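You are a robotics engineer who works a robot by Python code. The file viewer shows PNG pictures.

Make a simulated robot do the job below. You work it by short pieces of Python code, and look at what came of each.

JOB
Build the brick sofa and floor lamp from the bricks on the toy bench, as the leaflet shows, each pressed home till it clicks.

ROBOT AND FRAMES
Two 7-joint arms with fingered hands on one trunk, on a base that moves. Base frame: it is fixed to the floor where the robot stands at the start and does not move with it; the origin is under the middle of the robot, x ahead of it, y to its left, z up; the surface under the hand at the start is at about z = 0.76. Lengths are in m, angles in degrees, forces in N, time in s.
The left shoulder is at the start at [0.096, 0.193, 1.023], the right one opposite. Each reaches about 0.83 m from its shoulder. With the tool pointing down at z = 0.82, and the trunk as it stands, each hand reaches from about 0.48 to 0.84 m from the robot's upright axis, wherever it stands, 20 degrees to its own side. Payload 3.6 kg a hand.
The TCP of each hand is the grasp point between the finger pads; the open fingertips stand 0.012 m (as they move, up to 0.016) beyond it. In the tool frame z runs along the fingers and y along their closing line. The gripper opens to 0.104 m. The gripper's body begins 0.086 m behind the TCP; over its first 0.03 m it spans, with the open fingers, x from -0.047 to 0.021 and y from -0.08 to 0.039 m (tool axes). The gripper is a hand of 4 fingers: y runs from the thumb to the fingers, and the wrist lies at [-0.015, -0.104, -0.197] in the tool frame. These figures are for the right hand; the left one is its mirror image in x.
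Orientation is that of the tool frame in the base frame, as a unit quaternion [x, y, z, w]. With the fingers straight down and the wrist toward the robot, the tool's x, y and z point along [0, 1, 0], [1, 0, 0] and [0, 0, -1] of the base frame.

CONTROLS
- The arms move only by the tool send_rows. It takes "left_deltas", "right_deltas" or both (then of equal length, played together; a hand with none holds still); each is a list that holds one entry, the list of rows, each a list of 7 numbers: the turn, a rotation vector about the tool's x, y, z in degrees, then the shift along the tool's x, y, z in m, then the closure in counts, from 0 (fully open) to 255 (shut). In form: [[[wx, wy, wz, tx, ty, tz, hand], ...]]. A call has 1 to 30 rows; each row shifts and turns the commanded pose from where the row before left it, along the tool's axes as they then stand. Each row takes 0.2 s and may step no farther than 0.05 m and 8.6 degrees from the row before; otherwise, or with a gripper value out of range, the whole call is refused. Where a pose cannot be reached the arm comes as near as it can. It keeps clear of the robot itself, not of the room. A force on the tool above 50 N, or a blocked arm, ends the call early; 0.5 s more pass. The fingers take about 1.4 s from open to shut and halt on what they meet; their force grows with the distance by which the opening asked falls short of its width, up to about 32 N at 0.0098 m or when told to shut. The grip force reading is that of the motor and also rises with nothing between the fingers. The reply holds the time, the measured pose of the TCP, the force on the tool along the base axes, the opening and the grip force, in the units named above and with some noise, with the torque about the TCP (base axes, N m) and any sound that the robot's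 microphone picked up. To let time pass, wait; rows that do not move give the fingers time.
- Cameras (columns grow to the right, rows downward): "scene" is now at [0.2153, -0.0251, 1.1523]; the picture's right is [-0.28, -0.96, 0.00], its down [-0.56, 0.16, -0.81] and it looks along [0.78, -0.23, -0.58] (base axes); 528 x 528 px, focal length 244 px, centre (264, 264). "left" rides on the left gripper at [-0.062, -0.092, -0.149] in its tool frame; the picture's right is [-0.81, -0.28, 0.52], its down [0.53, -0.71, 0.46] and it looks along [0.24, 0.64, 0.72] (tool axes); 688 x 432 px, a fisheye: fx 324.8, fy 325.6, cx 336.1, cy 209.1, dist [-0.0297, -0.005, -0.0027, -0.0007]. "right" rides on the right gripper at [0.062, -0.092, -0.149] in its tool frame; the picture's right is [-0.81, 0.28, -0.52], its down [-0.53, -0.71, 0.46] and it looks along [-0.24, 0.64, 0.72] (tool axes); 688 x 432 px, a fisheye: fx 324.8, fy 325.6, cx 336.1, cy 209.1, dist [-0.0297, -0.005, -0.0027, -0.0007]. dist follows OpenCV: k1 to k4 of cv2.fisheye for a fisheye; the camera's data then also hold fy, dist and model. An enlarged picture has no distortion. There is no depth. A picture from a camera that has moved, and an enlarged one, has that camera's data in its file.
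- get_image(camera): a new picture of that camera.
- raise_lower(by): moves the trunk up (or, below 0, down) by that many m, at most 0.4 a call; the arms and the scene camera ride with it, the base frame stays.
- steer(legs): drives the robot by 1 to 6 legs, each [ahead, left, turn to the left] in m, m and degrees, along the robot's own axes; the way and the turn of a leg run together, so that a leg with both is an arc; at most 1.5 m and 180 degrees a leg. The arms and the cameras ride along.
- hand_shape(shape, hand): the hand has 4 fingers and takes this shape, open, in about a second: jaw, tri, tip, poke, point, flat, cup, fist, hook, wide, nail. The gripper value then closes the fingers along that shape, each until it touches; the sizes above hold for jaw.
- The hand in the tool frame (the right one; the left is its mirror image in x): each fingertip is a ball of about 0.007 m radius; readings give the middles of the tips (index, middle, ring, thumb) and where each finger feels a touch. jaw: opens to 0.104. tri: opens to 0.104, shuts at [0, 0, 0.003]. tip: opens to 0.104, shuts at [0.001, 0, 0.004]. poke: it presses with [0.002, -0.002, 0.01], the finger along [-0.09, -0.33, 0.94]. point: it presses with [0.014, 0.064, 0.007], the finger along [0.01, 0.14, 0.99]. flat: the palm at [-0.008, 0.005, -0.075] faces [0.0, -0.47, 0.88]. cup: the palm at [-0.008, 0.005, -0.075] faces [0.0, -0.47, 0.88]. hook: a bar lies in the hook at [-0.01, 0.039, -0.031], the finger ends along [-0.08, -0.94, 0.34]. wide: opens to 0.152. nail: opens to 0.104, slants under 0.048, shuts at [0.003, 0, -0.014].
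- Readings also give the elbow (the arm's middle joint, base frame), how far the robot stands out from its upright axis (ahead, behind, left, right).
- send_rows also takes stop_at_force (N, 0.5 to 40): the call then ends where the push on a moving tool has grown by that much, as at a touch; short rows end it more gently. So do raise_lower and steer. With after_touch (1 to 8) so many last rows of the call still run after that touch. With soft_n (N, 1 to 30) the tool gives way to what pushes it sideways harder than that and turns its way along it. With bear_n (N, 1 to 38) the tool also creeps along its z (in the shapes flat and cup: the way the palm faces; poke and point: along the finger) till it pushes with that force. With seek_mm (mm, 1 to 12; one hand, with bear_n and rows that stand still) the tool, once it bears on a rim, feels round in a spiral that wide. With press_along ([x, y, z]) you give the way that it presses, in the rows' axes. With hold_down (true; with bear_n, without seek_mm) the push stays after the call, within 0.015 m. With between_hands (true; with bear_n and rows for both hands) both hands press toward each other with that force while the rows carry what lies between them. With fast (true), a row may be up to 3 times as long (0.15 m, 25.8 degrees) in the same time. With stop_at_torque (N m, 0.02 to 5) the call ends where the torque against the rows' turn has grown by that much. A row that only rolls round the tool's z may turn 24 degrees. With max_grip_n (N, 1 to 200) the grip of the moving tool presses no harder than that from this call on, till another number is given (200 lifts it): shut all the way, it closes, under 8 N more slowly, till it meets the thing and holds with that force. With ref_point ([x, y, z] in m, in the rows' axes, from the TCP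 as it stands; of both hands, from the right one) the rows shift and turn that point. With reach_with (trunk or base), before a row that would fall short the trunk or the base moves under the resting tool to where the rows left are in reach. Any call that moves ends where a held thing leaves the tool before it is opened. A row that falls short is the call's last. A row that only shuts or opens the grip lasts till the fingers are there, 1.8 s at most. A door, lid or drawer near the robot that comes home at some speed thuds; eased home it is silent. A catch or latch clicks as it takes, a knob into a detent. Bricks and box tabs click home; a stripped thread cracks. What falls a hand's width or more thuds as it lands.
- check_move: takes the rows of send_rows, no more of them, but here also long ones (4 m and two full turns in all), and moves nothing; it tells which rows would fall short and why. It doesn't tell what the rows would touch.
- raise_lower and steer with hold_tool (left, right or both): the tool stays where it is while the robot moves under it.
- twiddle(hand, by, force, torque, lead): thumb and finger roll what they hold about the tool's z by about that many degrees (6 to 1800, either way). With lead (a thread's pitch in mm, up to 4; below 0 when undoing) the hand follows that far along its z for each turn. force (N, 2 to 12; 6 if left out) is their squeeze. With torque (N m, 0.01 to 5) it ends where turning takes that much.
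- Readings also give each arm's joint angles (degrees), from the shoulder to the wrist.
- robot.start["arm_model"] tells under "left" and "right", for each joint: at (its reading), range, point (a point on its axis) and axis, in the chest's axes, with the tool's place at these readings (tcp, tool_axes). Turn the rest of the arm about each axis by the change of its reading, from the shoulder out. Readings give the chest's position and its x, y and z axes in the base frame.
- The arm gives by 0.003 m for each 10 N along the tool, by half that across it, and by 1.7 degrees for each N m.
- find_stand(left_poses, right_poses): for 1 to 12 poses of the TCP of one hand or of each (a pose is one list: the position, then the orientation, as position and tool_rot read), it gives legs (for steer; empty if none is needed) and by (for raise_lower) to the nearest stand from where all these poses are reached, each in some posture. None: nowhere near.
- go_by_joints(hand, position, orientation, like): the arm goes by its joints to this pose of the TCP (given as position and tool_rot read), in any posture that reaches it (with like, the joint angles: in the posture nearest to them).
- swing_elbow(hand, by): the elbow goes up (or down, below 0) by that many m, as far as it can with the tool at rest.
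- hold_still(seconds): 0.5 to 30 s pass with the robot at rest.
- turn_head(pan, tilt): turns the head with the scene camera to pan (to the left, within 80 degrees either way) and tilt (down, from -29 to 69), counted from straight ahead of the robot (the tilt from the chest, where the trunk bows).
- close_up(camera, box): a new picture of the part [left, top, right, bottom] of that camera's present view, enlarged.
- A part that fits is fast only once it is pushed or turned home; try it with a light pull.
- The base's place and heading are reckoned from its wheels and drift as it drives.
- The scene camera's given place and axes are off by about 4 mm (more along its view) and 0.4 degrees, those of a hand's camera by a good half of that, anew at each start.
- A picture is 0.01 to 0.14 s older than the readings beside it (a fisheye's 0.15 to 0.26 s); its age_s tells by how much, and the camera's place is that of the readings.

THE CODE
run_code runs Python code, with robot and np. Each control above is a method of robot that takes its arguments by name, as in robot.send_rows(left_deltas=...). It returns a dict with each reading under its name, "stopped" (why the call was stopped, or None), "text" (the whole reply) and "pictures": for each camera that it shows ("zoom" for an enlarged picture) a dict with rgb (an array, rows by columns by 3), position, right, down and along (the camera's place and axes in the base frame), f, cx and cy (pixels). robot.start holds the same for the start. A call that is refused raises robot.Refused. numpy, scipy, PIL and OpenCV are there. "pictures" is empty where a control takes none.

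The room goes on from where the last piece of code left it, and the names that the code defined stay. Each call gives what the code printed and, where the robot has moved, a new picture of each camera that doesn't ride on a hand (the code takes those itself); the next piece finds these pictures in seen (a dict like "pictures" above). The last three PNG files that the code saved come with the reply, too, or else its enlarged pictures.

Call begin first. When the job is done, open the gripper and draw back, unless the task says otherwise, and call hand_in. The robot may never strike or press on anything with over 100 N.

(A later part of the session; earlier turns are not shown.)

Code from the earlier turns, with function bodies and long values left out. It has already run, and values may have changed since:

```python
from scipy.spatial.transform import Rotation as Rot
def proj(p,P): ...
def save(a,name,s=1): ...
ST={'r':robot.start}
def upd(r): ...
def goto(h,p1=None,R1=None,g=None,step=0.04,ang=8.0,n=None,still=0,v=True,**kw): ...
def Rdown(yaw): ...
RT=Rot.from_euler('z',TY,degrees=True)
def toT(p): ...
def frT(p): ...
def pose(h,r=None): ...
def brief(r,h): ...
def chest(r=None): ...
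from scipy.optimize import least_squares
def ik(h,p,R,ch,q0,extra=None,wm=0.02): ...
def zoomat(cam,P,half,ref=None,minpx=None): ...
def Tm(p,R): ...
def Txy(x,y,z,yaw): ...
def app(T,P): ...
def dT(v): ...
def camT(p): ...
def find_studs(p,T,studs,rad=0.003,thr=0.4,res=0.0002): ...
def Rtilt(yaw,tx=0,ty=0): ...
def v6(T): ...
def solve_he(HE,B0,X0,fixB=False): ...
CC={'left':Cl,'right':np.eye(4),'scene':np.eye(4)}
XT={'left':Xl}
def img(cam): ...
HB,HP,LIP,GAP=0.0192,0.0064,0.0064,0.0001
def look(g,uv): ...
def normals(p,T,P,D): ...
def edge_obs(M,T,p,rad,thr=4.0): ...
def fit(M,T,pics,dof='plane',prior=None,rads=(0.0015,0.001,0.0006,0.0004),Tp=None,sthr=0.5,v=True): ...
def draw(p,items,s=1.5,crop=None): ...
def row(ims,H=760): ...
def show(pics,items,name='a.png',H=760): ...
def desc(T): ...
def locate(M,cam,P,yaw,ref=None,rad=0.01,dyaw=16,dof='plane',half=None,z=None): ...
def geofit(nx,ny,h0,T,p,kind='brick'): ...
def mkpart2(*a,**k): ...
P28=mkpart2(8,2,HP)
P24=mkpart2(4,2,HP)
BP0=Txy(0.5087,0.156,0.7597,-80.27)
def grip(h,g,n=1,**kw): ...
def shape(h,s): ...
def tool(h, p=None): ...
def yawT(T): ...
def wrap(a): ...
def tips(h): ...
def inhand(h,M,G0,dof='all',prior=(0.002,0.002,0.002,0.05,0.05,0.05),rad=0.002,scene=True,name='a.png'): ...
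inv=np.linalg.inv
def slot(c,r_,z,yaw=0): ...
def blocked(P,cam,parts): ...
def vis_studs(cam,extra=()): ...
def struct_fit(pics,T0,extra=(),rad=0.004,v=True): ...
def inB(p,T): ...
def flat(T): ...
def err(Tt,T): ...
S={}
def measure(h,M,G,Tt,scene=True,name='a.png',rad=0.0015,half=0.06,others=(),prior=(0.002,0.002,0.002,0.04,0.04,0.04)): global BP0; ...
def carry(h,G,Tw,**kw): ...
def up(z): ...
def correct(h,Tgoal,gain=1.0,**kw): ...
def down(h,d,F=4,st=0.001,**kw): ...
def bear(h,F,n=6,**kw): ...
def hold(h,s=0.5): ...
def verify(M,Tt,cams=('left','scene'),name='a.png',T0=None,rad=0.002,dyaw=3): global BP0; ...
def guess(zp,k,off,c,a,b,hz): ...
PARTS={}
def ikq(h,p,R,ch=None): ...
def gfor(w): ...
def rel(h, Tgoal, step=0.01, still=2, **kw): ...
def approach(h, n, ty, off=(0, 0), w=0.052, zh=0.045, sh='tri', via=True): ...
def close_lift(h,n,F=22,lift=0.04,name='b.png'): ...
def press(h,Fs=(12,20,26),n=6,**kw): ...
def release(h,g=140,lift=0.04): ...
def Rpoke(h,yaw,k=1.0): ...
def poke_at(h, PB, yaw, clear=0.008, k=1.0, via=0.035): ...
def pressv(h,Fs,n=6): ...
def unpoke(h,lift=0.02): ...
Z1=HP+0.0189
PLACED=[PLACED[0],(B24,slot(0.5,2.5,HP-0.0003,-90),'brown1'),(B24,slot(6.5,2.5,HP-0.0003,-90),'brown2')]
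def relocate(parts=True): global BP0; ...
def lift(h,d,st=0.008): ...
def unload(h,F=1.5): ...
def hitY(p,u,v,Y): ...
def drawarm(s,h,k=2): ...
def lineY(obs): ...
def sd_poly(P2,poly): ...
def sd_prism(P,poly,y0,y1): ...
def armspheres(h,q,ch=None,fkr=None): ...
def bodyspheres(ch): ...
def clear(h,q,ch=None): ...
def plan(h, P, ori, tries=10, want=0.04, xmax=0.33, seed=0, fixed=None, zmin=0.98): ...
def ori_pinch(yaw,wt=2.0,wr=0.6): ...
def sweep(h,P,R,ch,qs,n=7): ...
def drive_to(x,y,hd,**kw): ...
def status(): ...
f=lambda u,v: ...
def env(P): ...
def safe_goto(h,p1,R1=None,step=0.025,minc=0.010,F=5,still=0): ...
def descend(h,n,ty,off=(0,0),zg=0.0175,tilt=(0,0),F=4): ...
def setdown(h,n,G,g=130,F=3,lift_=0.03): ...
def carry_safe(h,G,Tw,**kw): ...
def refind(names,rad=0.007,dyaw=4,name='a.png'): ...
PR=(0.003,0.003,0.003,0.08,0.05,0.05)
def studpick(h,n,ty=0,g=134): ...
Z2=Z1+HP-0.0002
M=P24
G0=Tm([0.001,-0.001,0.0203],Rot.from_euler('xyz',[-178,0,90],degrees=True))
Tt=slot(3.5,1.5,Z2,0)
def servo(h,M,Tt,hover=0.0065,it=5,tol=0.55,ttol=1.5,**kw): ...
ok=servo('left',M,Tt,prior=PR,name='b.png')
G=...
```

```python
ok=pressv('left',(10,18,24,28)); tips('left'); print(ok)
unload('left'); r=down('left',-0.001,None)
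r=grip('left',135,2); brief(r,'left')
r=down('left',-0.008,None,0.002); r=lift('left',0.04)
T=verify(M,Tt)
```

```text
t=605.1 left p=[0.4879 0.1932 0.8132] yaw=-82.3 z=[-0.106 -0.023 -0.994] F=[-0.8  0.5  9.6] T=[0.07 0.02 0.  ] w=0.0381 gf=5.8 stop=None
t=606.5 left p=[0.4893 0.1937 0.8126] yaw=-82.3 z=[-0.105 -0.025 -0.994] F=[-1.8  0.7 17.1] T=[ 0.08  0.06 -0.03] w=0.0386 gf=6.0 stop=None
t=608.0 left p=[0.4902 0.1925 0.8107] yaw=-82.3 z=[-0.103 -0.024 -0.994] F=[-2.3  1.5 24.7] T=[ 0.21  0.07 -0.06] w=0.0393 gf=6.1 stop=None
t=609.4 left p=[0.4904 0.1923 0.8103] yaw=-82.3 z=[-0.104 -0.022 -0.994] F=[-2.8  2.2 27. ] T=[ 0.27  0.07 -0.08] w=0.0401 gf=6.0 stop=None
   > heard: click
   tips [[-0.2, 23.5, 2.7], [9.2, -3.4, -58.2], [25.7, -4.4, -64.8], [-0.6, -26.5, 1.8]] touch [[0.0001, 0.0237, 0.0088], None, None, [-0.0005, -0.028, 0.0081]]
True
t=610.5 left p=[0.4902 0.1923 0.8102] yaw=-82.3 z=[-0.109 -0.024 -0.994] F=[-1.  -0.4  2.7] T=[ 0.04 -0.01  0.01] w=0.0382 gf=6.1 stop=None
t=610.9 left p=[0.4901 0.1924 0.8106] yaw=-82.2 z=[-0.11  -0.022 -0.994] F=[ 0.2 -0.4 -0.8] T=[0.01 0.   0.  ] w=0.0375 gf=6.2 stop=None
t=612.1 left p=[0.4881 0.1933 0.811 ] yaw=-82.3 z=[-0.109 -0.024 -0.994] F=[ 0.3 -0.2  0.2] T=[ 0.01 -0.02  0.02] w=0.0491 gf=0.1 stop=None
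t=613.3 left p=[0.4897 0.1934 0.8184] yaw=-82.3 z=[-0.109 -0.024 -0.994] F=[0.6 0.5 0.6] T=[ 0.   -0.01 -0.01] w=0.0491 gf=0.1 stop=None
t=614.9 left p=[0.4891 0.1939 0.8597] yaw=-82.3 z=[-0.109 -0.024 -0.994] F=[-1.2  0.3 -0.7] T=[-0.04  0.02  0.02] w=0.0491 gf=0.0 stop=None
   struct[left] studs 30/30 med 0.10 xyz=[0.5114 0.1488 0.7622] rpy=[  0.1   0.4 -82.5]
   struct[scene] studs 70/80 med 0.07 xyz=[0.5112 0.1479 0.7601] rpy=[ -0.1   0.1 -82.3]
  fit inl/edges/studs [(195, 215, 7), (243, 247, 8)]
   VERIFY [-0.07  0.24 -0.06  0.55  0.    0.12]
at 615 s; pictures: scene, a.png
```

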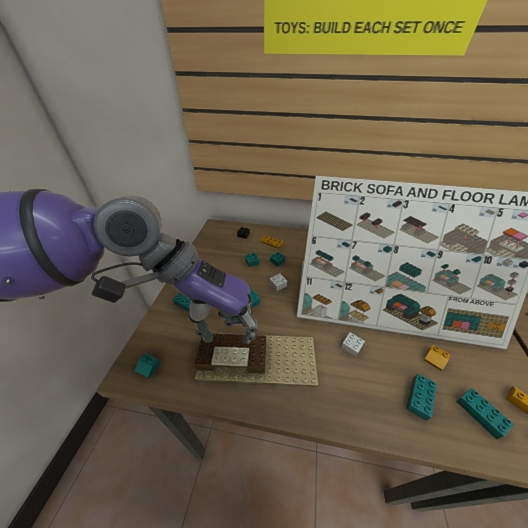

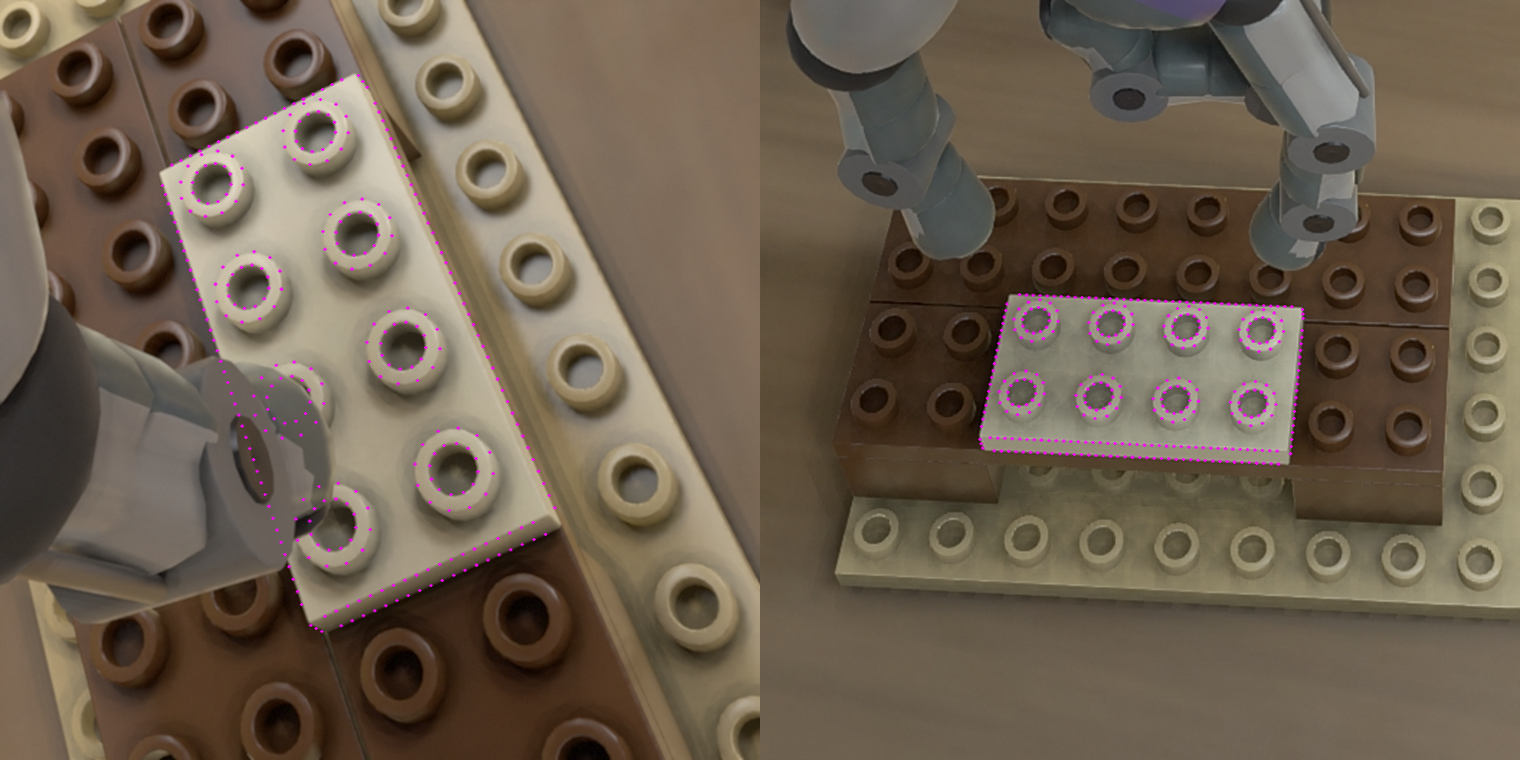

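```python
PLACED.append((P24,Tt,'cream')); PARTS.pop('cream')
r=goto('left',[0.52,0.47,0.95],Rdown(-30))
r=drive_to(0.0,0.08,0); r=upd(robot.turn_head(pan=0,tilt=38)); s2=relocate(False); status()
print(ikq('right',[0.50,0.02,0.85],Rdown(0)))
r=goto('right',[0.46,-0.20,0.98],Rdown(-10)); r=goto('right',[0.50,0.02,0.86],Rdown(0),still=3)
p=img('right'); save(p['rgb'],'a.png',1.5)
```

```text
t=617.0 left p=[0.5191 0.4692 0.9496] yaw=-29.6 z=[-0.003 -0.003 -1.   ] F=[-0.3  0.4 -0.1] T=[ 0.    0.02 -0.01] w=0.0494 gf=0.1 stop=None
base [0.0031 0.0804 0.    ] None [0.48, 0.279, 0.572, 0.545]
   struct[scene] studs 65/73 med 0.08 xyz=[0.5114 0.1475 0.7599] rpy=[  0.    0.2 -82.5]
   shift xyz=[0.0004 0.0001 0.    ] rpy=[ 0.   0.  -0.1]
   left [0.4293 0.4711 0.9486] [105.1, 99.5, -64.6, 114.1, 105.6, -60.5, -16.1] (0.221, 'fing', 'table')
   right [ 0.3594 -0.369   1.1195] [83.8, 117.6, -20.4, 116.3, -78.5, 79.3, -146.6] (0.368, 'fing', 'leaf')
   body [0.474  0.4882 0.6501 0.338 ] [0.0652 0.0801 1.1059]
(array([ -46.,  146.,   68.,  123., -129.,   74.,  -81.]), np.float64(0.0), 1)
t=621.9 right p=[ 0.4612 -0.1997  0.9798] yaw=-10.1 z=[ 0.004  0.002 -1.   ] F=[-0.2 -1.4 -0.2] T=[0.   0.02 0.  ] w=0.1035 gf=0.0 stop=None
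t=624.1 right p=[0.5014 0.0192 0.8587] yaw=-0.2 z=[-0.006 -0.001 -1.   ] F=[ 0.6 -0.3  0. ] T=[-0.   -0.02 -0.02] w=0.1035 gf=0.2 stop=None
at 624 s; pictures: scene, a.png
```

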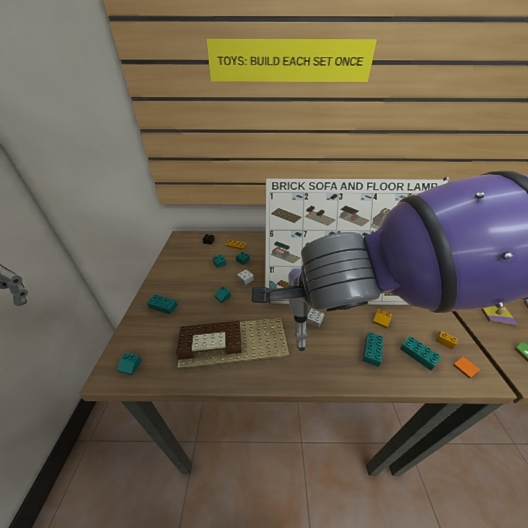

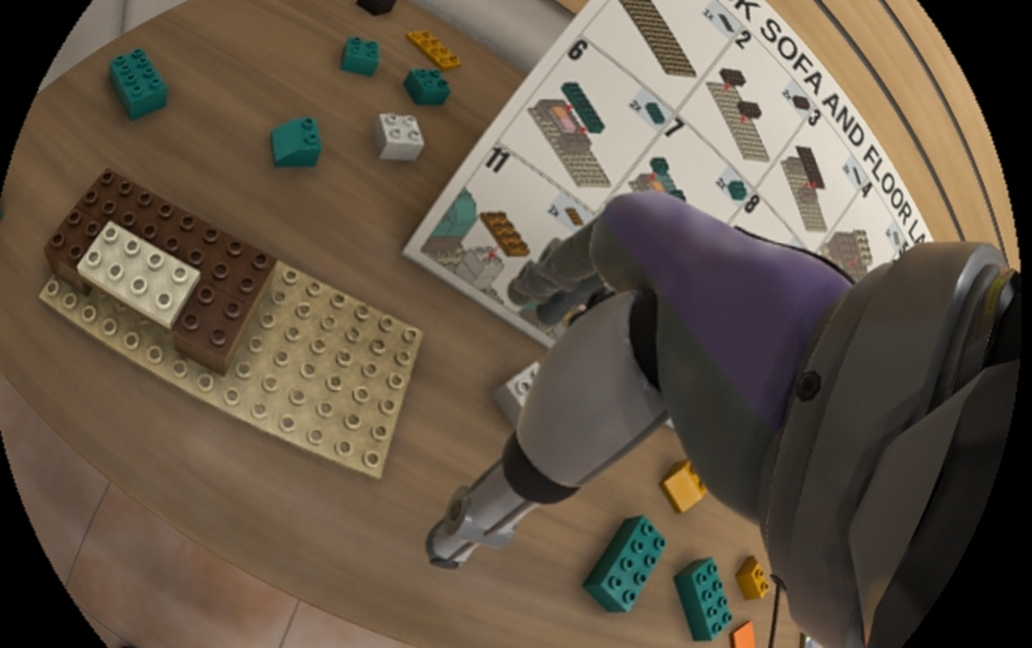

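```python
CR=[]
def shotR(h='right'):
    p=img(h); zz=[zoomat(h,app(BP0,[dx,0,0.015]),0.055,p) for dx in (-0.05,0.06)]; CR.append((zz,ST['r']))
shotR()
for p_,Rr in [([0.50,0.08,0.84],Rdown(10)),([0.51,0.05,0.86],Rdown(35)),([0.52,0.10,0.85],Rdown(-25)),([0.52,0.12,0.86],Rdown(-55)),([0.52,0.06,0.86],Rtilt(0,-15,0)),([0.51,0.08,0.87],Rtilt(15,0,15)),([0.51,0.08,0.87],Rtilt(-10,10,-12)),([0.50,0.10,0.85],Rdown(5))]:
    r=goto('right',p_,Rr,still=3); shotR()
r=goto('right',[0.46,-0.15,0.90],Rdown(0),still=2)
q=img('scene'); SZ=[zoomat('scene',app(BP0,[dx,0,0.015]),0.065,q) for dx in (-0.05,0.06)]
save(np.zeros((8,8,3)),'x.png')
```

```text
t=624.9 right p=[0.4982 0.0507 0.8484] yaw=5.6 z=[-0.002 -0.003 -1.   ] F=[-0.7  0.9 -0.1] T=[-0.02 -0.03  0.03] w=0.1035 gf=0.1 stop=None
   > right hand out of reach, approached as far as the arm can: row 2 (row 2: joint 2 at its end (1 is at the shoulder); short by 0.029 m and 5.0 degrees)
t=626.3 right p=[0.5102 0.0526 0.8613] yaw=35.1 z=[ 0.006  0.    -1.   ] F=[-1.1  0.4 -0.3] T=[-0.02  0.    0.03] w=0.1035 gf=0.2 stop=None
t=627.4 right p=[0.5141 0.0664 0.8567] yaw=15.6 z=[-0.005  0.004 -1.   ] F=[ 0.2 -0.9  0.3] T=[ 0.04 -0.01 -0.01] w=0.1035 gf=0.0 stop=None
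   > right hand out of reach, approached as far as the arm can: row 3 (row 3: joint 1, 2 at its end (1 is at the shoulder); short by 0.003 m and 3.0 degrees)
t=627.7 right p=[0.5142 0.0665 0.8568] yaw=15.1 z=[-0.002  0.005 -1.   ] F=[0.5 0.3 0.5] T=[-0.    0.03  0.01] w=0.1035 gf=0.1 stop=None
   > right hand out of reach, approached as far as the arm can: row 1 (row 1: joint 1, 2 at its end (1 is at the shoulder); short by 0.006 m and 8.0 degrees)
t=628.5 right p=[0.5142 0.0622 0.8586] yaw=10.3 z=[ 0.087  0.007 -0.996] F=[ 0.4 -0.2  0.8] T=[-0.   -0.02 -0.03] w=0.1035 gf=0.0 stop=None
   > right hand out of reach, approached as far as the arm can: row 2 (row 2: joint 2 at its end (1 is at the shoulder); short by 0.002 m and 7.0 degrees)
t=629.7 right p=[0.5113 0.0785 0.8689] yaw=14.9 z=[-0.066  0.249 -0.966] F=[-0.1  0.2 -0.3] T=[-0.01 -0.02  0.01] w=0.1035 gf=0.1 stop=None
t=630.7 right p=[0.5123 0.0792 0.8691] yaw=8.6 z=[-0.086  0.139 -0.987] F=[ 0.7 -0.   0.1] T=[ 0.02 -0.02 -0.03] w=0.1035 gf=0.2 stop=None
   > right hand out of reach, approached as far as the arm can: row 2 (row 2: joint 2 at its end (1 is at the shoulder); short by 0.001 m and 5.0 degrees)
t=631.0 right p=[0.5122 0.0791 0.869 ] yaw=8.7 z=[-0.085  0.138 -0.987] F=[ 0.   0.7 -0.3] T=[-0.04  0.01 -0.03] w=0.1035 gf=0.1 stop=None
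   > right hand out of reach, approached as far as the arm can: row 1 (row 1: joint 2 at its end (1 is at the shoulder); short by 0.016 m and 5.0 degrees)
t=632.8 right p=[ 0.4572 -0.1504  0.9013] yaw=-0.4 z=[-0.001 -0.002 -1.   ] F=[ 0.1 -0.4 -0.3] T=[0.   0.   0.04] w=0.1035 gf=0.1 stop=None
at 633 s; pictures: scene, x.png
```

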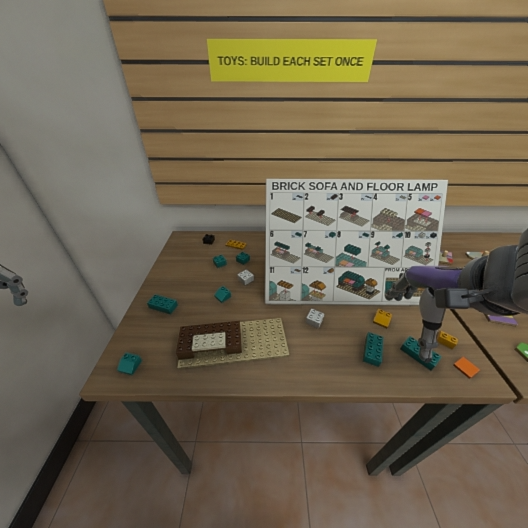

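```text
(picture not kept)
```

```python
def part_obs(p,T):
    out=[]; cam=app(inv(T),p['position']); V=vis_studs(cam); H,W=p['rgb'].shape[:2]
    for k,(M,Tp,n) in enumerate(PLACED):
        if not len(M['studs']): continue
        Sx=app(Tp,M['studs']).round(6); Sx=np.array([s for s in Sx if (np.abs(V-s).sum(1)<1e-5).any()])
        if not len(Sx): continue
        uv=proj(p,app(T,Sx)); Sx=Sx[(uv.min(1)>0)&(uv[:,0]<W)&(uv[:,1]<H)]
        if len(Sx): out+=[(k,o[0],o[1]) for o in find_studs(p,T,Sx,0.0015,0.6)]
    return out
def bundle(views):
    Ts=[struct_fit(zz,BP0,rad=0.006,v=False) for zz in views]
    ob=[[ (p,part_obs(p,T)) for p in zz] for zz,T in zip(views,Ts)]; nv=len(views); npart=len(PLACED)
    pre=[[(p,np.array([o[0] for o in O]),np.array([o[1] for o in O]),np.array([o[2] for o in O])) for p,O in v if len(O)] for v in ob]
    def res(x):
        D=[np.eye(4)]+[PLACED[k][1]@dT(x[6*nv+6*(k-1):6*nv+6*k])@inv(PLACED[k][1]) for k in range(1,npart)]; D=np.array(D); out=[]
        for i,v in enumerate(pre):
            T=Ts[i]@dT(x[6*i:6*i+6])
            for p,K,Sx,uv in v:
                P=app(T,np.einsum('nij,nj->ni',D[K,:3,:3],Sx)+D[K,:3,3]); U=proj(p,P); mm=np.linalg.norm(proj(p,P+0.001*p['down'])-U,axis=1); out.append(((U-uv)/mm[:,None]).ravel())
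        out.append(x[6*nv:]*np.tile([30,30,30,2,2,2],npart-1)); out.append(x[:6*nv]*np.tile([1,1,1,.3,.3,.3],nv)); return np.concatenate(out)
    s=least_squares(res,np.zeros(6*nv+6*(npart-1)),loss='soft_l1',f_scale=0.08,x_scale='jac',max_nfev=15); x=s.x; print('rms',np.sqrt(np.mean(s.fun**2)),np.median(np.abs(s.fun)))
    for k in range(1,npart):
        d=x[6*nv+6*(k-1):6*nv+6*k]; M,Tp,n=PLACED[k]; T1=Tp@dT(d); PLACED[k]=(M,T1,n); print(n,(T1[:3,3]*1000).round(2),Rot.from_matrix(T1[:3,:3]).as_euler('xyz',degrees=True).round(2))
    return [Ts[i]@dT(x[6*i:6*i+6]) for i in range(nv)]
Tv=bundle([zz for zz,r in CR]+[SZ])
HE=[(inv(T)@camT(zz[0]),zz[0]['raw'],Tm(*pose('right',r))) for T,(zz,r) in zip(Tv,CR)]
X0=inv(HE[0][2])@HE[0][1]; X0=X0@dT(np.mean([v6(inv(X0)@inv(a[2])@a[1]) for a in HE],0)); print(X0[:3,3])
B,Cr_,Xr=solve_he(HE,flat(Tv[-1]),X0); print(desc(B),desc(Tv[-1])); print(Xr)
```

```text
rms 0.046917350441992196 0.022261034809422976
brown1 [-96.    0.    6.1] [  0.   0. -90.]
brown2 [ 0.  -0.   6.1] [  0.   0. -90.]
bplate1 [-47.95 -15.78  25.52] [-0.02 -0.09 -0.06]
bplate2 [-47.99  16.13  25.35] [-0.58 -0.03 -0.02]
cream [-47.9  -15.82  32.11] [ 0.13 -0.19 -0.05]
[ 0.0627 -0.0913 -0.15  ]
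[-0.0013  0.0008 -0.0008  0.004  -0.0001  0.0007 -0.0024 -0.0058 -0.0043 -0.001  -0.0001  0.0007 -0.0024 -0.0058 -0.0043 -0.001 ]
rms [1.63 0.73 1.27 1.17 0.9  1.47 1.37 0.93 1.22 0.87 0.83 1.66]
sd [0.0008 0.0008 0.0011 0.0024 0.0009 0.0009 0.001  0.0012 0.0013 0.0018 0.0009 0.0009 0.001  0.0012 0.0013 0.0018]
xyz=[0.512  0.1489 0.7589] rpy=[  0.    0.  -82.2] xyz=[0.5114 0.1475 0.7596] rpy=[  0.1  -0.  -82.4]
[[-0.811  -0.5321 -0.2433  0.063 ]
 [ 0.2787 -0.7169  0.6391 -0.0934]
 [-0.5144  0.4505  0.7297 -0.1513]
 [ 0.      0.      0.      1.    ]]
at 633 s; pictures: none, as the robot has not moved
```

```python
print(ST['r']['right_joint angles'],toT(ST['r']['right_elbow']))
def gobyj(h,p,R,like):
    r=upd(robot.go_by_joints(hand=h,position=[float(x) for x in frT(p)],orientation=[float(x) for x in (RT*R).as_quat()],like=[float(x) for x in like])); brief(r,h); print(r[h+'_joint angles']); return r
r=goto('right',[0.44,-0.25,1.0],Rdown(10))
q,e,m=ik('right',np.array([0.47,-0.22,0.98]),Rdown(10),chest(),np.array([100,50,-55,115,-115,95,-120.])); print(q.round(0),e,m, ST['r']['right_joint angles'])
```

```text
[-39.6, 105.9, 71.4, 136.7, -122.3, 69.8, -110.3] [ 0.1931 -0.4031  1.121 ]
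t=634.1 right p=[ 0.4404 -0.2524  1.0015] yaw=9.9 z=[ 0.002  0.004 -1.   ] F=[-0.4  0.7  1.3] T=[ 0.   -0.03  0.  ] w=0.1035 gf=0.1 stop=None
[ 111.   83.  -61.  125. -101.   74. -147.] 2.888763583321733e-06 19.15278436509101 [-24.1, 88.9, 78.7, 125.7, -93.6, 74.4, -153.7]
at 634 s; pictures: scene
```

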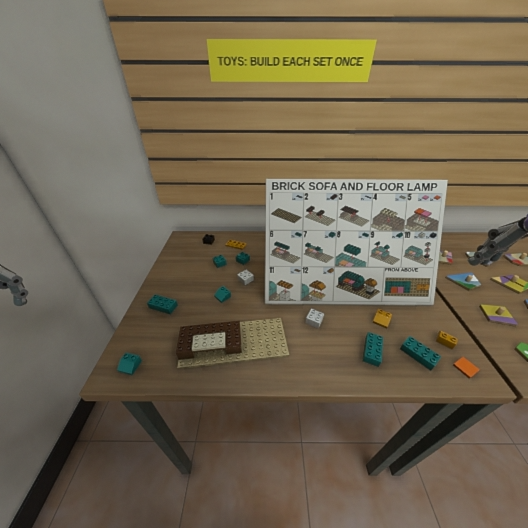

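```python
r=gobyj('right',[0.47,-0.20,0.99],Rdown(10),[111,75,-61,125,-101,74,-147])
r=goto('right',[0.50,0.0,0.88],Rdown(0)); print(r['right_joint angles'])
n0=len(CR)
for p_,Rr in [([0.50,0.08,0.84],Rdown(10)),([0.52,0.10,0.85],Rdown(-25)),([0.52,0.13,0.86],Rdown(-55)),([0.52,0.06,0.86],Rtilt(0,-15,0)),([0.51,0.08,0.87],Rtilt(-10,10,-12)),([0.50,0.15,0.85],Rdown(5)),([0.52,0.08,0.84],Rdown(40))]:
    r=goto('right',p_,Rr,still=3); shotR()
print(r['right_joint angles'])
r=goto('right',[0.48,-0.12,0.88],Rdown(0),still=2)
for i in range(1,len(PLACED)):
    M,Tp,n=PLACED[i]; PLACED[i]=(M,Txy(*np.round(Tp[:2,3]/0.008)*0.008,Tp[2,3],round(yawT(Tp)/90)*90),n)
Tv=[struct_fit(zz,BP0,rad=0.006,v=False) for zz,r in CR]
HE=[(inv(T)@camT(zz[0]),zz[0]['raw'],Tm(*pose('right',r))) for T,(zz,r) in zip(Tv,CR)]
HE=[HE[0],HE[2],HE[6]]+HE[n0:]
B,Cr_,Xr=solve_he(HE,BP0,X0); print(desc(B),desc(BP0)); print(Xr)
save(np.zeros((8,8,3)),'x.png')
```

```text
t=638.5 right p=[ 0.4712 -0.1996  0.9899] yaw=10.1 z=[-0.002  0.001 -1.   ] F=[-0.5  0.1 -0.9] T=[ 0.02 -0.02 -0.01] w=0.1035 gf=0.0 stop=None
[104.7, 78.7, -51.3, 125.7, -101.9, 78.9, -144.3]
t=640.2 right p=[ 0.5006 -0.0021  0.8817] yaw=-0.0 z=[-0.001 -0.002 -1.   ] F=[ 0.4 -0.3 -0.5] T=[-0.03  0.01  0.04] w=0.1035 gf=0.0 stop=None
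[103.6, 39.9, -72.6, 125.1, -136.3, 95.1, -103.8]
t=641.4 right p=[0.4988 0.0807 0.8384] yaw=9.7 z=[ 0.001  0.002 -1.   ] F=[ 0.1  0.4 -0.6] T=[-0.01 -0.02  0.04] w=0.1035 gf=0.0 stop=None
t=643.1 right p=[0.52   0.1008 0.8512] yaw=-25.2 z=[ 0.003  0.    -1.   ] F=[ 1.2 -0.4  0.2] T=[ 0.   -0.01 -0.01] w=0.1035 gf=0.1 stop=None
t=644.6 right p=[0.5199 0.1294 0.8585] yaw=-54.4 z=[ 0.001  0.003 -1.   ] F=[-0.5  0.4  0.7] T=[ 0.    0.01 -0.03] w=0.1035 gf=0.0 stop=None
t=646.9 right p=[0.5206 0.061  0.8607] yaw=-0.3 z=[ 0.256 -0.008 -0.967] F=[-0.9 -0.2  0. ] T=[ 0.01 -0.02  0.  ] w=0.1035 gf=0.0 stop=None
t=648.4 right p=[0.5099 0.0806 0.8705] yaw=-11.9 z=[-0.205 -0.165 -0.965] F=[-0.2 -0.2  0.1] T=[ 0.03  0.03 -0.02] w=0.1035 gf=0.1 stop=None
t=649.7 right p=[0.4997 0.1489 0.8482] yaw=4.8 z=[-0.    -0.004 -1.   ] F=[-0.4 -0.1 -0.1] T=[ 0.01 -0.03 -0.01] w=0.1035 gf=0.2 stop=None
t=651.4 right p=[0.5208 0.0797 0.8421] yaw=40.4 z=[ 0.003 -0.005 -1.   ] F=[-0.2  1.1 -0.5] T=[ 0.    0.02 -0.01] w=0.1035 gf=0.1 stop=None
[134.9, 31.6, -115.6, 110.7, -118.9, 41.8, -125.1]
t=653.2 right p=[ 0.479  -0.1204  0.8781] yaw=-0.1 z=[-0.001  0.003 -1.   ] F=[0.1 0.3 0.1] T=[0.01 0.04 0.  ] w=0.1035 gf=0.0 stop=None
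[-0.0008  0.0005 -0.0012  0.0032 -0.0009  0.0016 -0.0022 -0.0039 -0.0015  0.0007 -0.0008  0.0021 -0.0022 -0.0033 -0.0017  0.0003]
rms [1.03 0.98 1.26 1.3  0.94 0.68 1.22 0.72 1.39 1.17 0.96 1.23]
sd [0.0003 0.0004 0.0009 0.0019 0.0006 0.0006 0.0007 0.0011 0.001  0.0014 0.0006 0.0006 0.0007 0.0011 0.001  0.0014]
xyz=[0.5118 0.1484 0.7585] rpy=[  0.    0.  -82.3] xyz=[0.5114 0.1475 0.7597] rpy=[  0.    0.  -82.5]
[[-0.811  -0.5317 -0.244   0.0628]
 [ 0.2762 -0.7156  0.6416 -0.0944]
 [-0.5158  0.4529  0.7272 -0.1502]
 [ 0.      0.      0.      1.    ]]
at 653 s; pictures: scene, x.png
```

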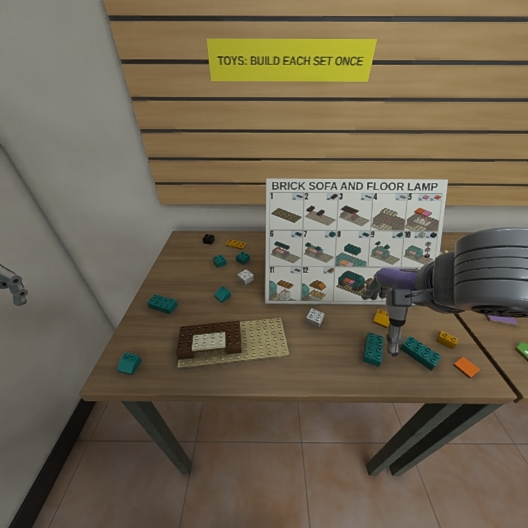

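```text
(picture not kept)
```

```python
B,Cr_,Xr=solve_he(HE,flat(B),X0,fixB=True); CC['right']=Cr_; XT['right']=Xr; print(Xr[:3,3])
for yw in (29.5,-60.5): print(yw,ikq('right',[0.458,-0.316,0.771],Rdown(yw)))
r=goto('right',[0.47,-0.12,0.93],Rdown(0))
refind(['orange','white1'],name=None)
M,T=PARTS['orange']; PARTS['orange']=(M,T@Txy(0,0,0,180))
T,z_=approach('right','orange',0,w=0.046,zh=0.035); show([z_],[(M,T)],H=600); print(ST['r']['right_joint angles'])
```

```text
[ 0.      0.      0.      0.     -0.0003  0.001  -0.0031 -0.0039 -0.0015  0.0007 -0.0002  0.0015 -0.0031 -0.0033 -0.0017  0.0002]
rms [0.95 1.02 1.24 1.3  0.94 0.68 1.31 0.68 1.39 1.17 0.96 1.23]
sd [1.     1.     1.     1.     0.0002 0.0002 0.0002 0.0006 0.0006 0.0006 0.0002 0.0002 0.0002 0.0006 0.0006 0.0006]
[ 0.0628 -0.0944 -0.1515]
29.5 (array([ 154.,   88., -147.,  112., -110.,   29., -172.]), np.float64(0.0325), 0)
-60.5 (array([ 125.,   74., -117.,  118., -138.,   82.,  -63.]), np.float64(0.0), 26)
t=654.2 right p=[ 0.469  -0.1207  0.9307] yaw=-0.1 z=[-0.002  0.001 -1.   ] F=[ 0.2  1.1 -0.2] T=[ 0.02 -0.    0.  ] w=0.1035 gf=0.0 stop=None
orange   fit inl/edges/studs [(119, 119, 0)]
   xyz=[ 0.4547 -0.3179  0.7597] rpy=[   0.    0. -151.] 25.0
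white1   fit inl/edges/studs [(164, 177, 4)]
   xyz=[ 0.5696 -0.0359  0.7597] rpy=[   0.     0.  -119.2] 22.7
t=657.5 right p=[ 0.4609 -0.2656  0.9263] yaw=21.4 z=[ 0.002 -0.007 -1.   ] F=[-0.4  0.2 -0.2] T=[-0.02  0.   -0.02] w=0.0472 gf=0.0 stop=None
   > right hand out of reach, approached as far as the arm can: row 1 (row 1: joint 7 at its end (1 is at the shoulder); short by 0.015 m and 1.0 degrees)
  fit inl/edges/studs [(90, 151, 0)]
   xyz=[ 0.4549 -0.3163  0.7597] rpy=[ 0.   0.  29.3] 24.8
[148.3, 91.9, -109.8, 119.6, -92.7, 58.8, -172.6]
at 657 s; pictures: scene, a.png
```

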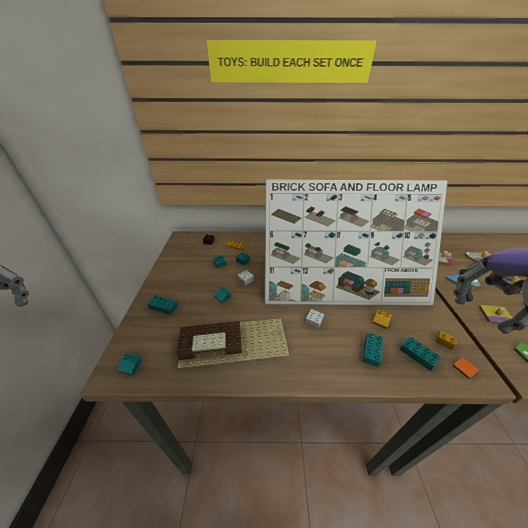

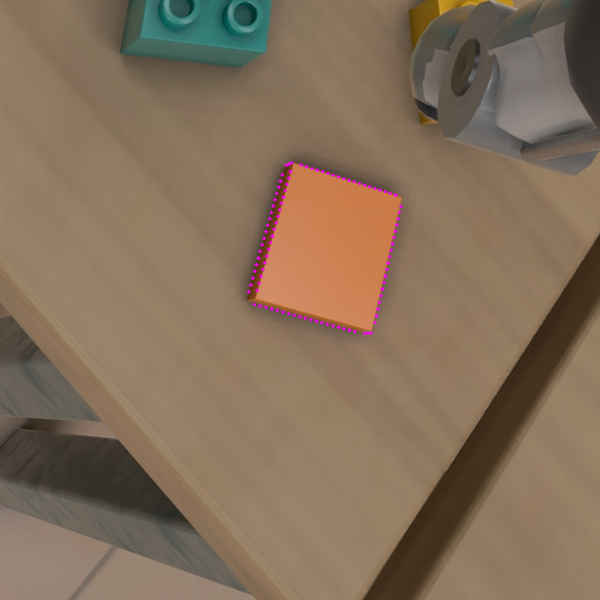

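```python
_goto=goto
def goto(h,*a,**k):
    r=_goto(h,*a,**k)
    if 'out of reach' in r['text']:
        if not k.get('v',True): brief(r,h)
        raise RuntimeError('out of reach')
    return r
r=goto('right',[0.47,-0.25,0.88],Rdown(-20))
T,z_=approach('right','orange',-90,w=0.046,zh=0.030); print(ST['r']['right_joint angles']); tips('right')
r=descend('right','orange',-90,zg=0.016)
r=down('right',0.009,2); tips('right')
G,T=inhand('right',M,inv(tool('right'))@T,dof='z',prior=None)
```

```text
t=659.2 right p=[ 0.469  -0.2508  0.882 ] yaw=-20.3 z=[-0.     0.003 -1.   ] F=[-0.6 -1.  -0.5] T=[ 0.01 -0.02  0.02] w=0.0472 gf=0.0 stop=None
t=662.5 right p=[ 0.4538 -0.318   0.79  ] yaw=-60.5 z=[-0.007 -0.004 -1.   ] F=[-0.7 -0.2  0. ] T=[-0.04  0.01 -0.01] w=0.0472 gf=0.1 stop=None
  fit inl/edges/studs [(158, 183, 0)]
   xyz=[ 0.4555 -0.3174  0.7597] rpy=[ 0.  0. 29.] 22.3
[124.4, 75.4, -115.0, 119.9, -137.0, 83.9, -65.0]
   tips [[9.9, 31.1, 4.3], [-8.9, 31.5, 3.2], [-25.2, -6.8, -55.2], [-0.2, -31.9, 3.3]] touch None
t=663.7 right p=[ 0.4562 -0.3189  0.7743] yaw=-60.9 z=[ 0.003  0.004 -1.   ] F=[ 0.7 -0.   0. ] T=[-0.03 -0.    0.01] w=0.0472 gf=0.0 stop=None
t=665.5 right p=[ 0.4562 -0.3172  0.7718] yaw=-60.9 z=[ 0.003  0.004 -1.   ] F=[-0.1  0.6  1.1] T=[0.03 0.03 0.03] w=0.0477 gf=0.1 stop=stopped in row 6 (right hand): the force on the tool changed by as much as was asked; the commanded pose now lies on the row's line, as far along as the tool got
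   > stopped in row 6 (right hand): the force on the tool changed by as much as was asked; the commanded pose now lies on the row's line, as far along as the tool got
   tips [[9.9, 31.1, 4.3], [-8.7, 30.5, 3.1], [-25.2, -6.8, -55.2], [-0.2, -31.9, 3.3]] touch None
  fit inl/edges/studs [(162, 183, 0)]
   world xyz=[ 0.4553 -0.3174  0.7586] rpy=[ 0.   0.1 29.2] in hand xyz=[0.0002 0.0003 0.0129] rpy=[179.9  -0.2  -0.1]
at 666 s; pictures: scene, a.png
```

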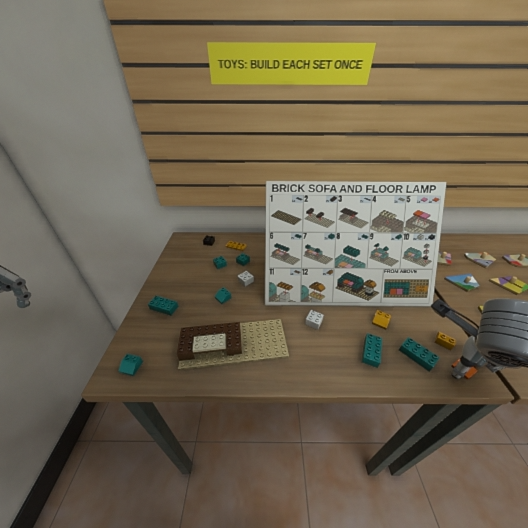

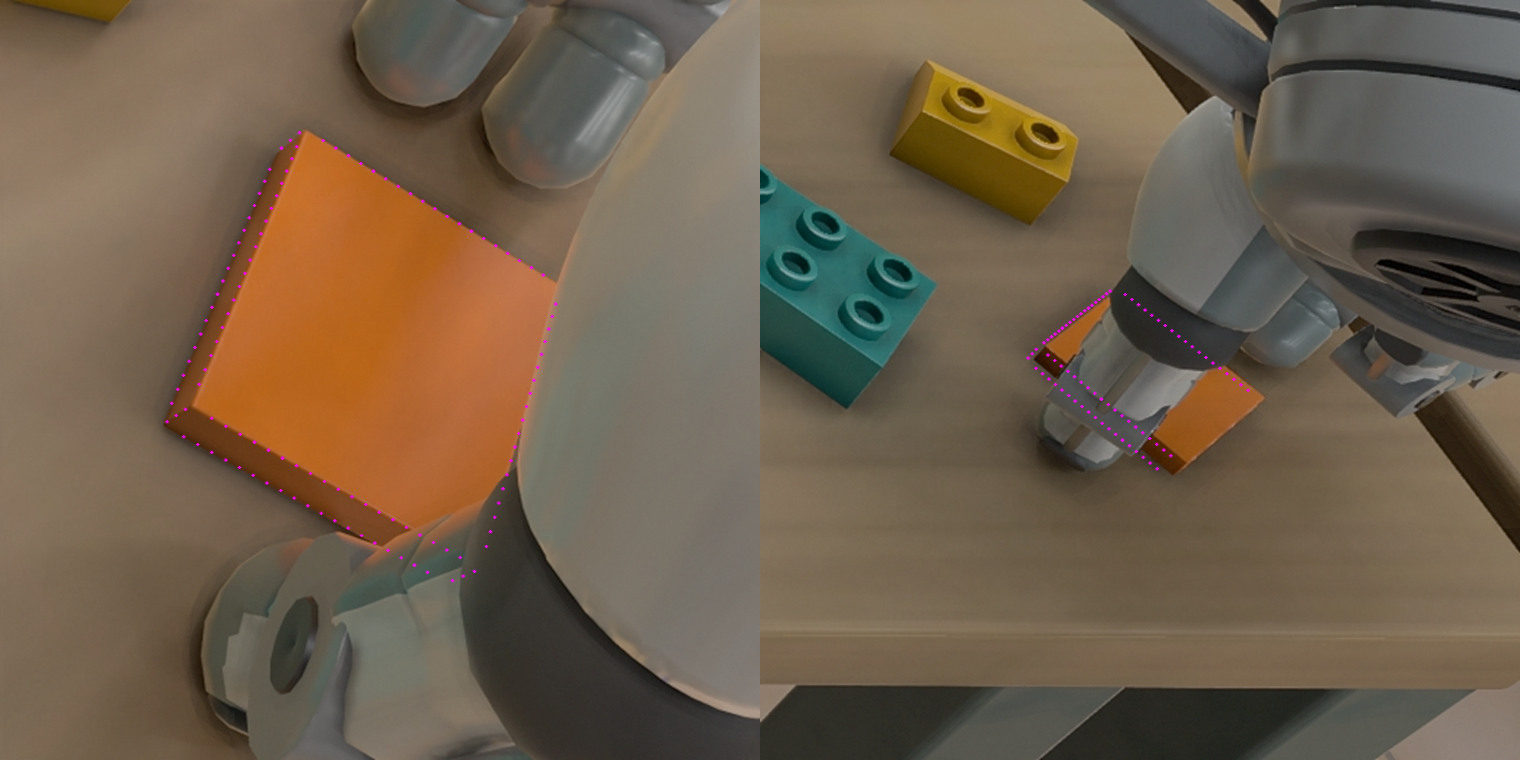

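```python
r=bear('right',4,4); tips('right')
r=grip('right',230,3,max_grip_n=7); brief(r,'right'); tips('right')
G,T=inhand('right',M,G,rad=0.003,prior=(0.003,0.003,0.002,0.05,0.05,0.1),name='b.png',scene=False)
r=down('right',-0.014,None,0.002); tips('right')
G,T=inhand('right',M,G,rad=0.003,prior=(0.003,0.003,0.002,0.1,0.1,0.1))
```

```text
t=666.5 right p=[ 0.4566 -0.3192  0.7718] yaw=-60.8 z=[ 0.005 -0.002 -1.   ] F=[0.9 0.1 3.8] T=[-0.1   0.02  0.  ] w=0.0471 gf=0.0 stop=None
   tips [[8.1, 29.2, 3.5], [-8.2, 29.5, 4.5], [-25.2, -6.8, -55.2], [-0.2, -31.9, 3.3]] touch [None, [-0.0112, 0.0291, 0.012], None, [0.0037, -0.0346, 0.0123]]
t=667.6 right p=[ 0.4563 -0.319   0.7723] yaw=-60.8 z=[ 0.004  0.009 -1.   ] F=[-1.3  1.4  6.7] T=[0.09 0.01 0.03] w=0.0259 gf=5.4 stop=None
   tips [[7.6, 18.9, 4.5], [-8.8, 18.3, 4.4], [-25.5, -7.0, -58.1], [0.0, -22.6, 3.3]] touch [[0.009, 0.0144, 0.0078], [-0.0095, 0.013, 0.007], None, [0.0008, -0.0208, 0.0084]]
  fit inl/edges/studs [(102, 183, 0)]
   world xyz=[ 0.4554 -0.319   0.7538] rpy=[-2.  -2.6 30.9] in hand xyz=[-0.002   0.0016  0.0182] rpy=[177.7   2.2  -1.8]
t=670.0 right p=[ 0.4549 -0.3189  0.783 ] yaw=-60.9 z=[ 0.002  0.005 -1.   ] F=[-0.7  0.9  0.6] T=[-0.03  0.02  0.01] w=0.0192 gf=6.4 stop=None
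   tips [[8.7, 12.2, 2.9], [-9.2, 17.8, 4.3], [-25.0, -3.8, -65.1], [-0.8, -16.6, 2.8]] touch [[0.0077, 0.0147, 0.0112], [-0.0066, 0.0136, 0.0108], None, [-0.0055, -0.0167, 0.011]]
  fit inl/edges/studs [(117, 183, 0)]
   world xyz=[ 0.4527 -0.3155  0.7679] rpy=[ 3.6  0.8 29.9] in hand xyz=[ 0.0002 -0.0023  0.0163] rpy=[-176.5   -1.    -0.8]
at 670 s; pictures: scene, b.png, a.png
```

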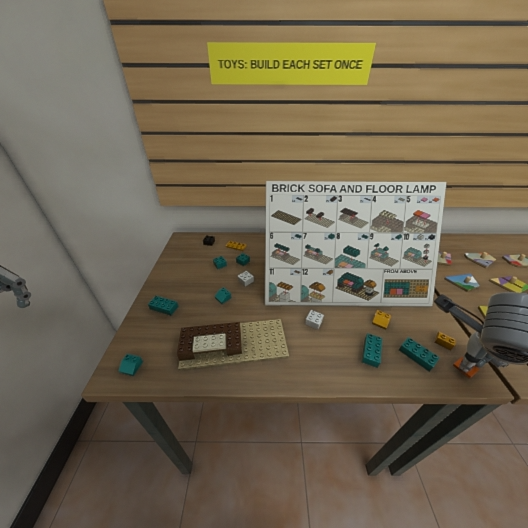

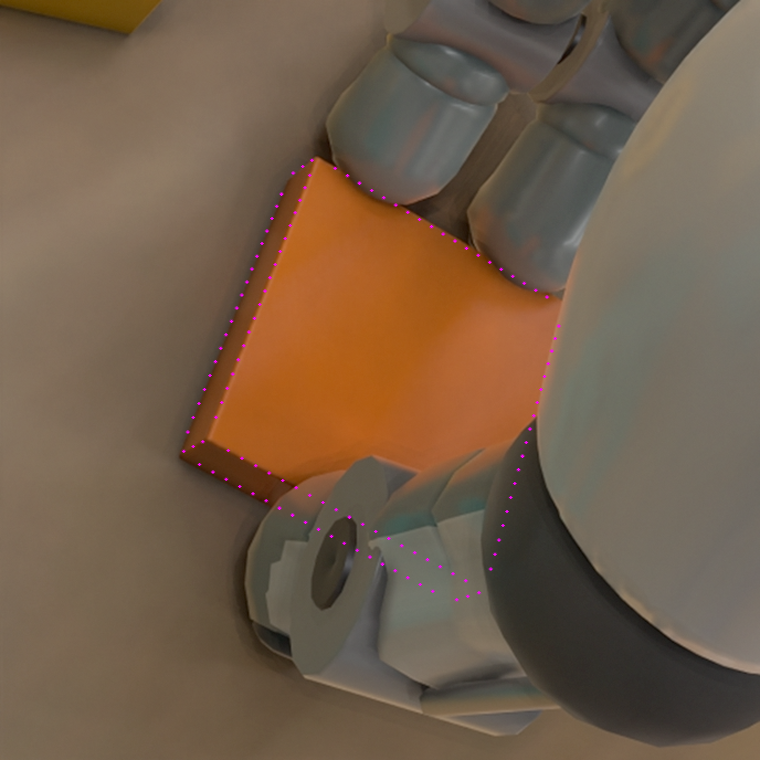

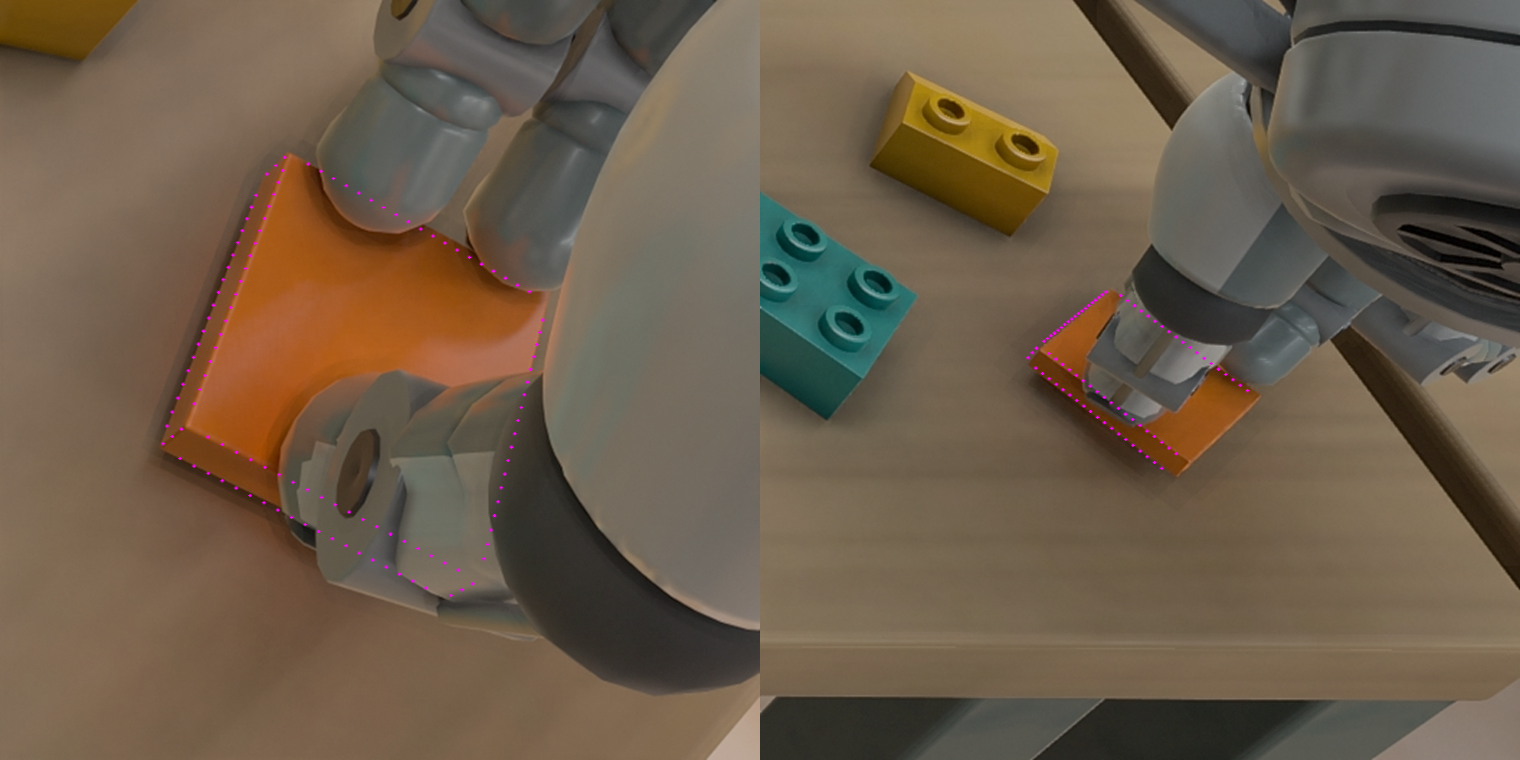

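```python
r=hold('right',3); tips('right')
r=down('right',-0.008,None,0.004); r=down('right',0.008,None,0.008); r=hold('right',1); tips('right')
G,T=inhand('right',M,G,rad=0.002,prior=(0.002,0.002,0.001,0.1,0.1,0.1))
```

```text
t=673.0 right p=[ 0.4548 -0.319   0.7829] yaw=-60.9 z=[ 0.002  0.005 -1.   ] F=[0.3 1.2 0.1] T=[ 0.03 -0.02 -0.01] w=0.0192 gf=7.4 stop=None
   tips [[8.7, 12.2, 2.9], [-9.2, 17.8, 4.3], [-25.0, -3.8, -65.1], [-0.8, -16.6, 2.8]] touch [[0.008, 0.014, 0.0117], [-0.0074, 0.0135, 0.0109], None, [-0.005, -0.0163, 0.0107]]
t=673.9 right p=[ 0.4548 -0.3173  0.7921] yaw=-60.9 z=[ 0.003  0.004 -1.   ] F=[-0.5 -0.2  1.2] T=[ 0.01 -0.03 -0.01] w=0.0192 gf=6.9 stop=None
t=674.6 right p=[ 0.455  -0.3185  0.7837] yaw=-60.9 z=[ 0.002  0.005 -1.   ] F=[0.6 0.8 0.7] T=[0.   0.01 0.03] w=0.0192 gf=6.7 stop=None
t=675.6 right p=[ 0.4549 -0.3186  0.7837] yaw=-60.9 z=[ 0.002  0.005 -1.   ] F=[ 0.6 -0.1  0.1] T=[ 0.01 -0.    0.01] w=0.0192 gf=7.0 stop=None
   tips [[8.7, 12.2, 2.9], [-9.2, 17.8, 4.3], [-25.0, -3.8, -65.1], [-0.8, -16.6, 2.8]] touch [[0.0081, 0.0138, 0.0112], [-0.0067, 0.014, 0.0109], None, [-0.005, -0.0174, 0.0109]]
  fit inl/edges/studs [(119, 183, 0)]
   world xyz=[ 0.4535 -0.315   0.7671] rpy=[ 3.5  1.  29.8] in hand xyz=[ 0.0002 -0.0022  0.0163] rpy=[-176.6   -1.1   -0.8]
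at 676 s; pictures: scene, a.png
```

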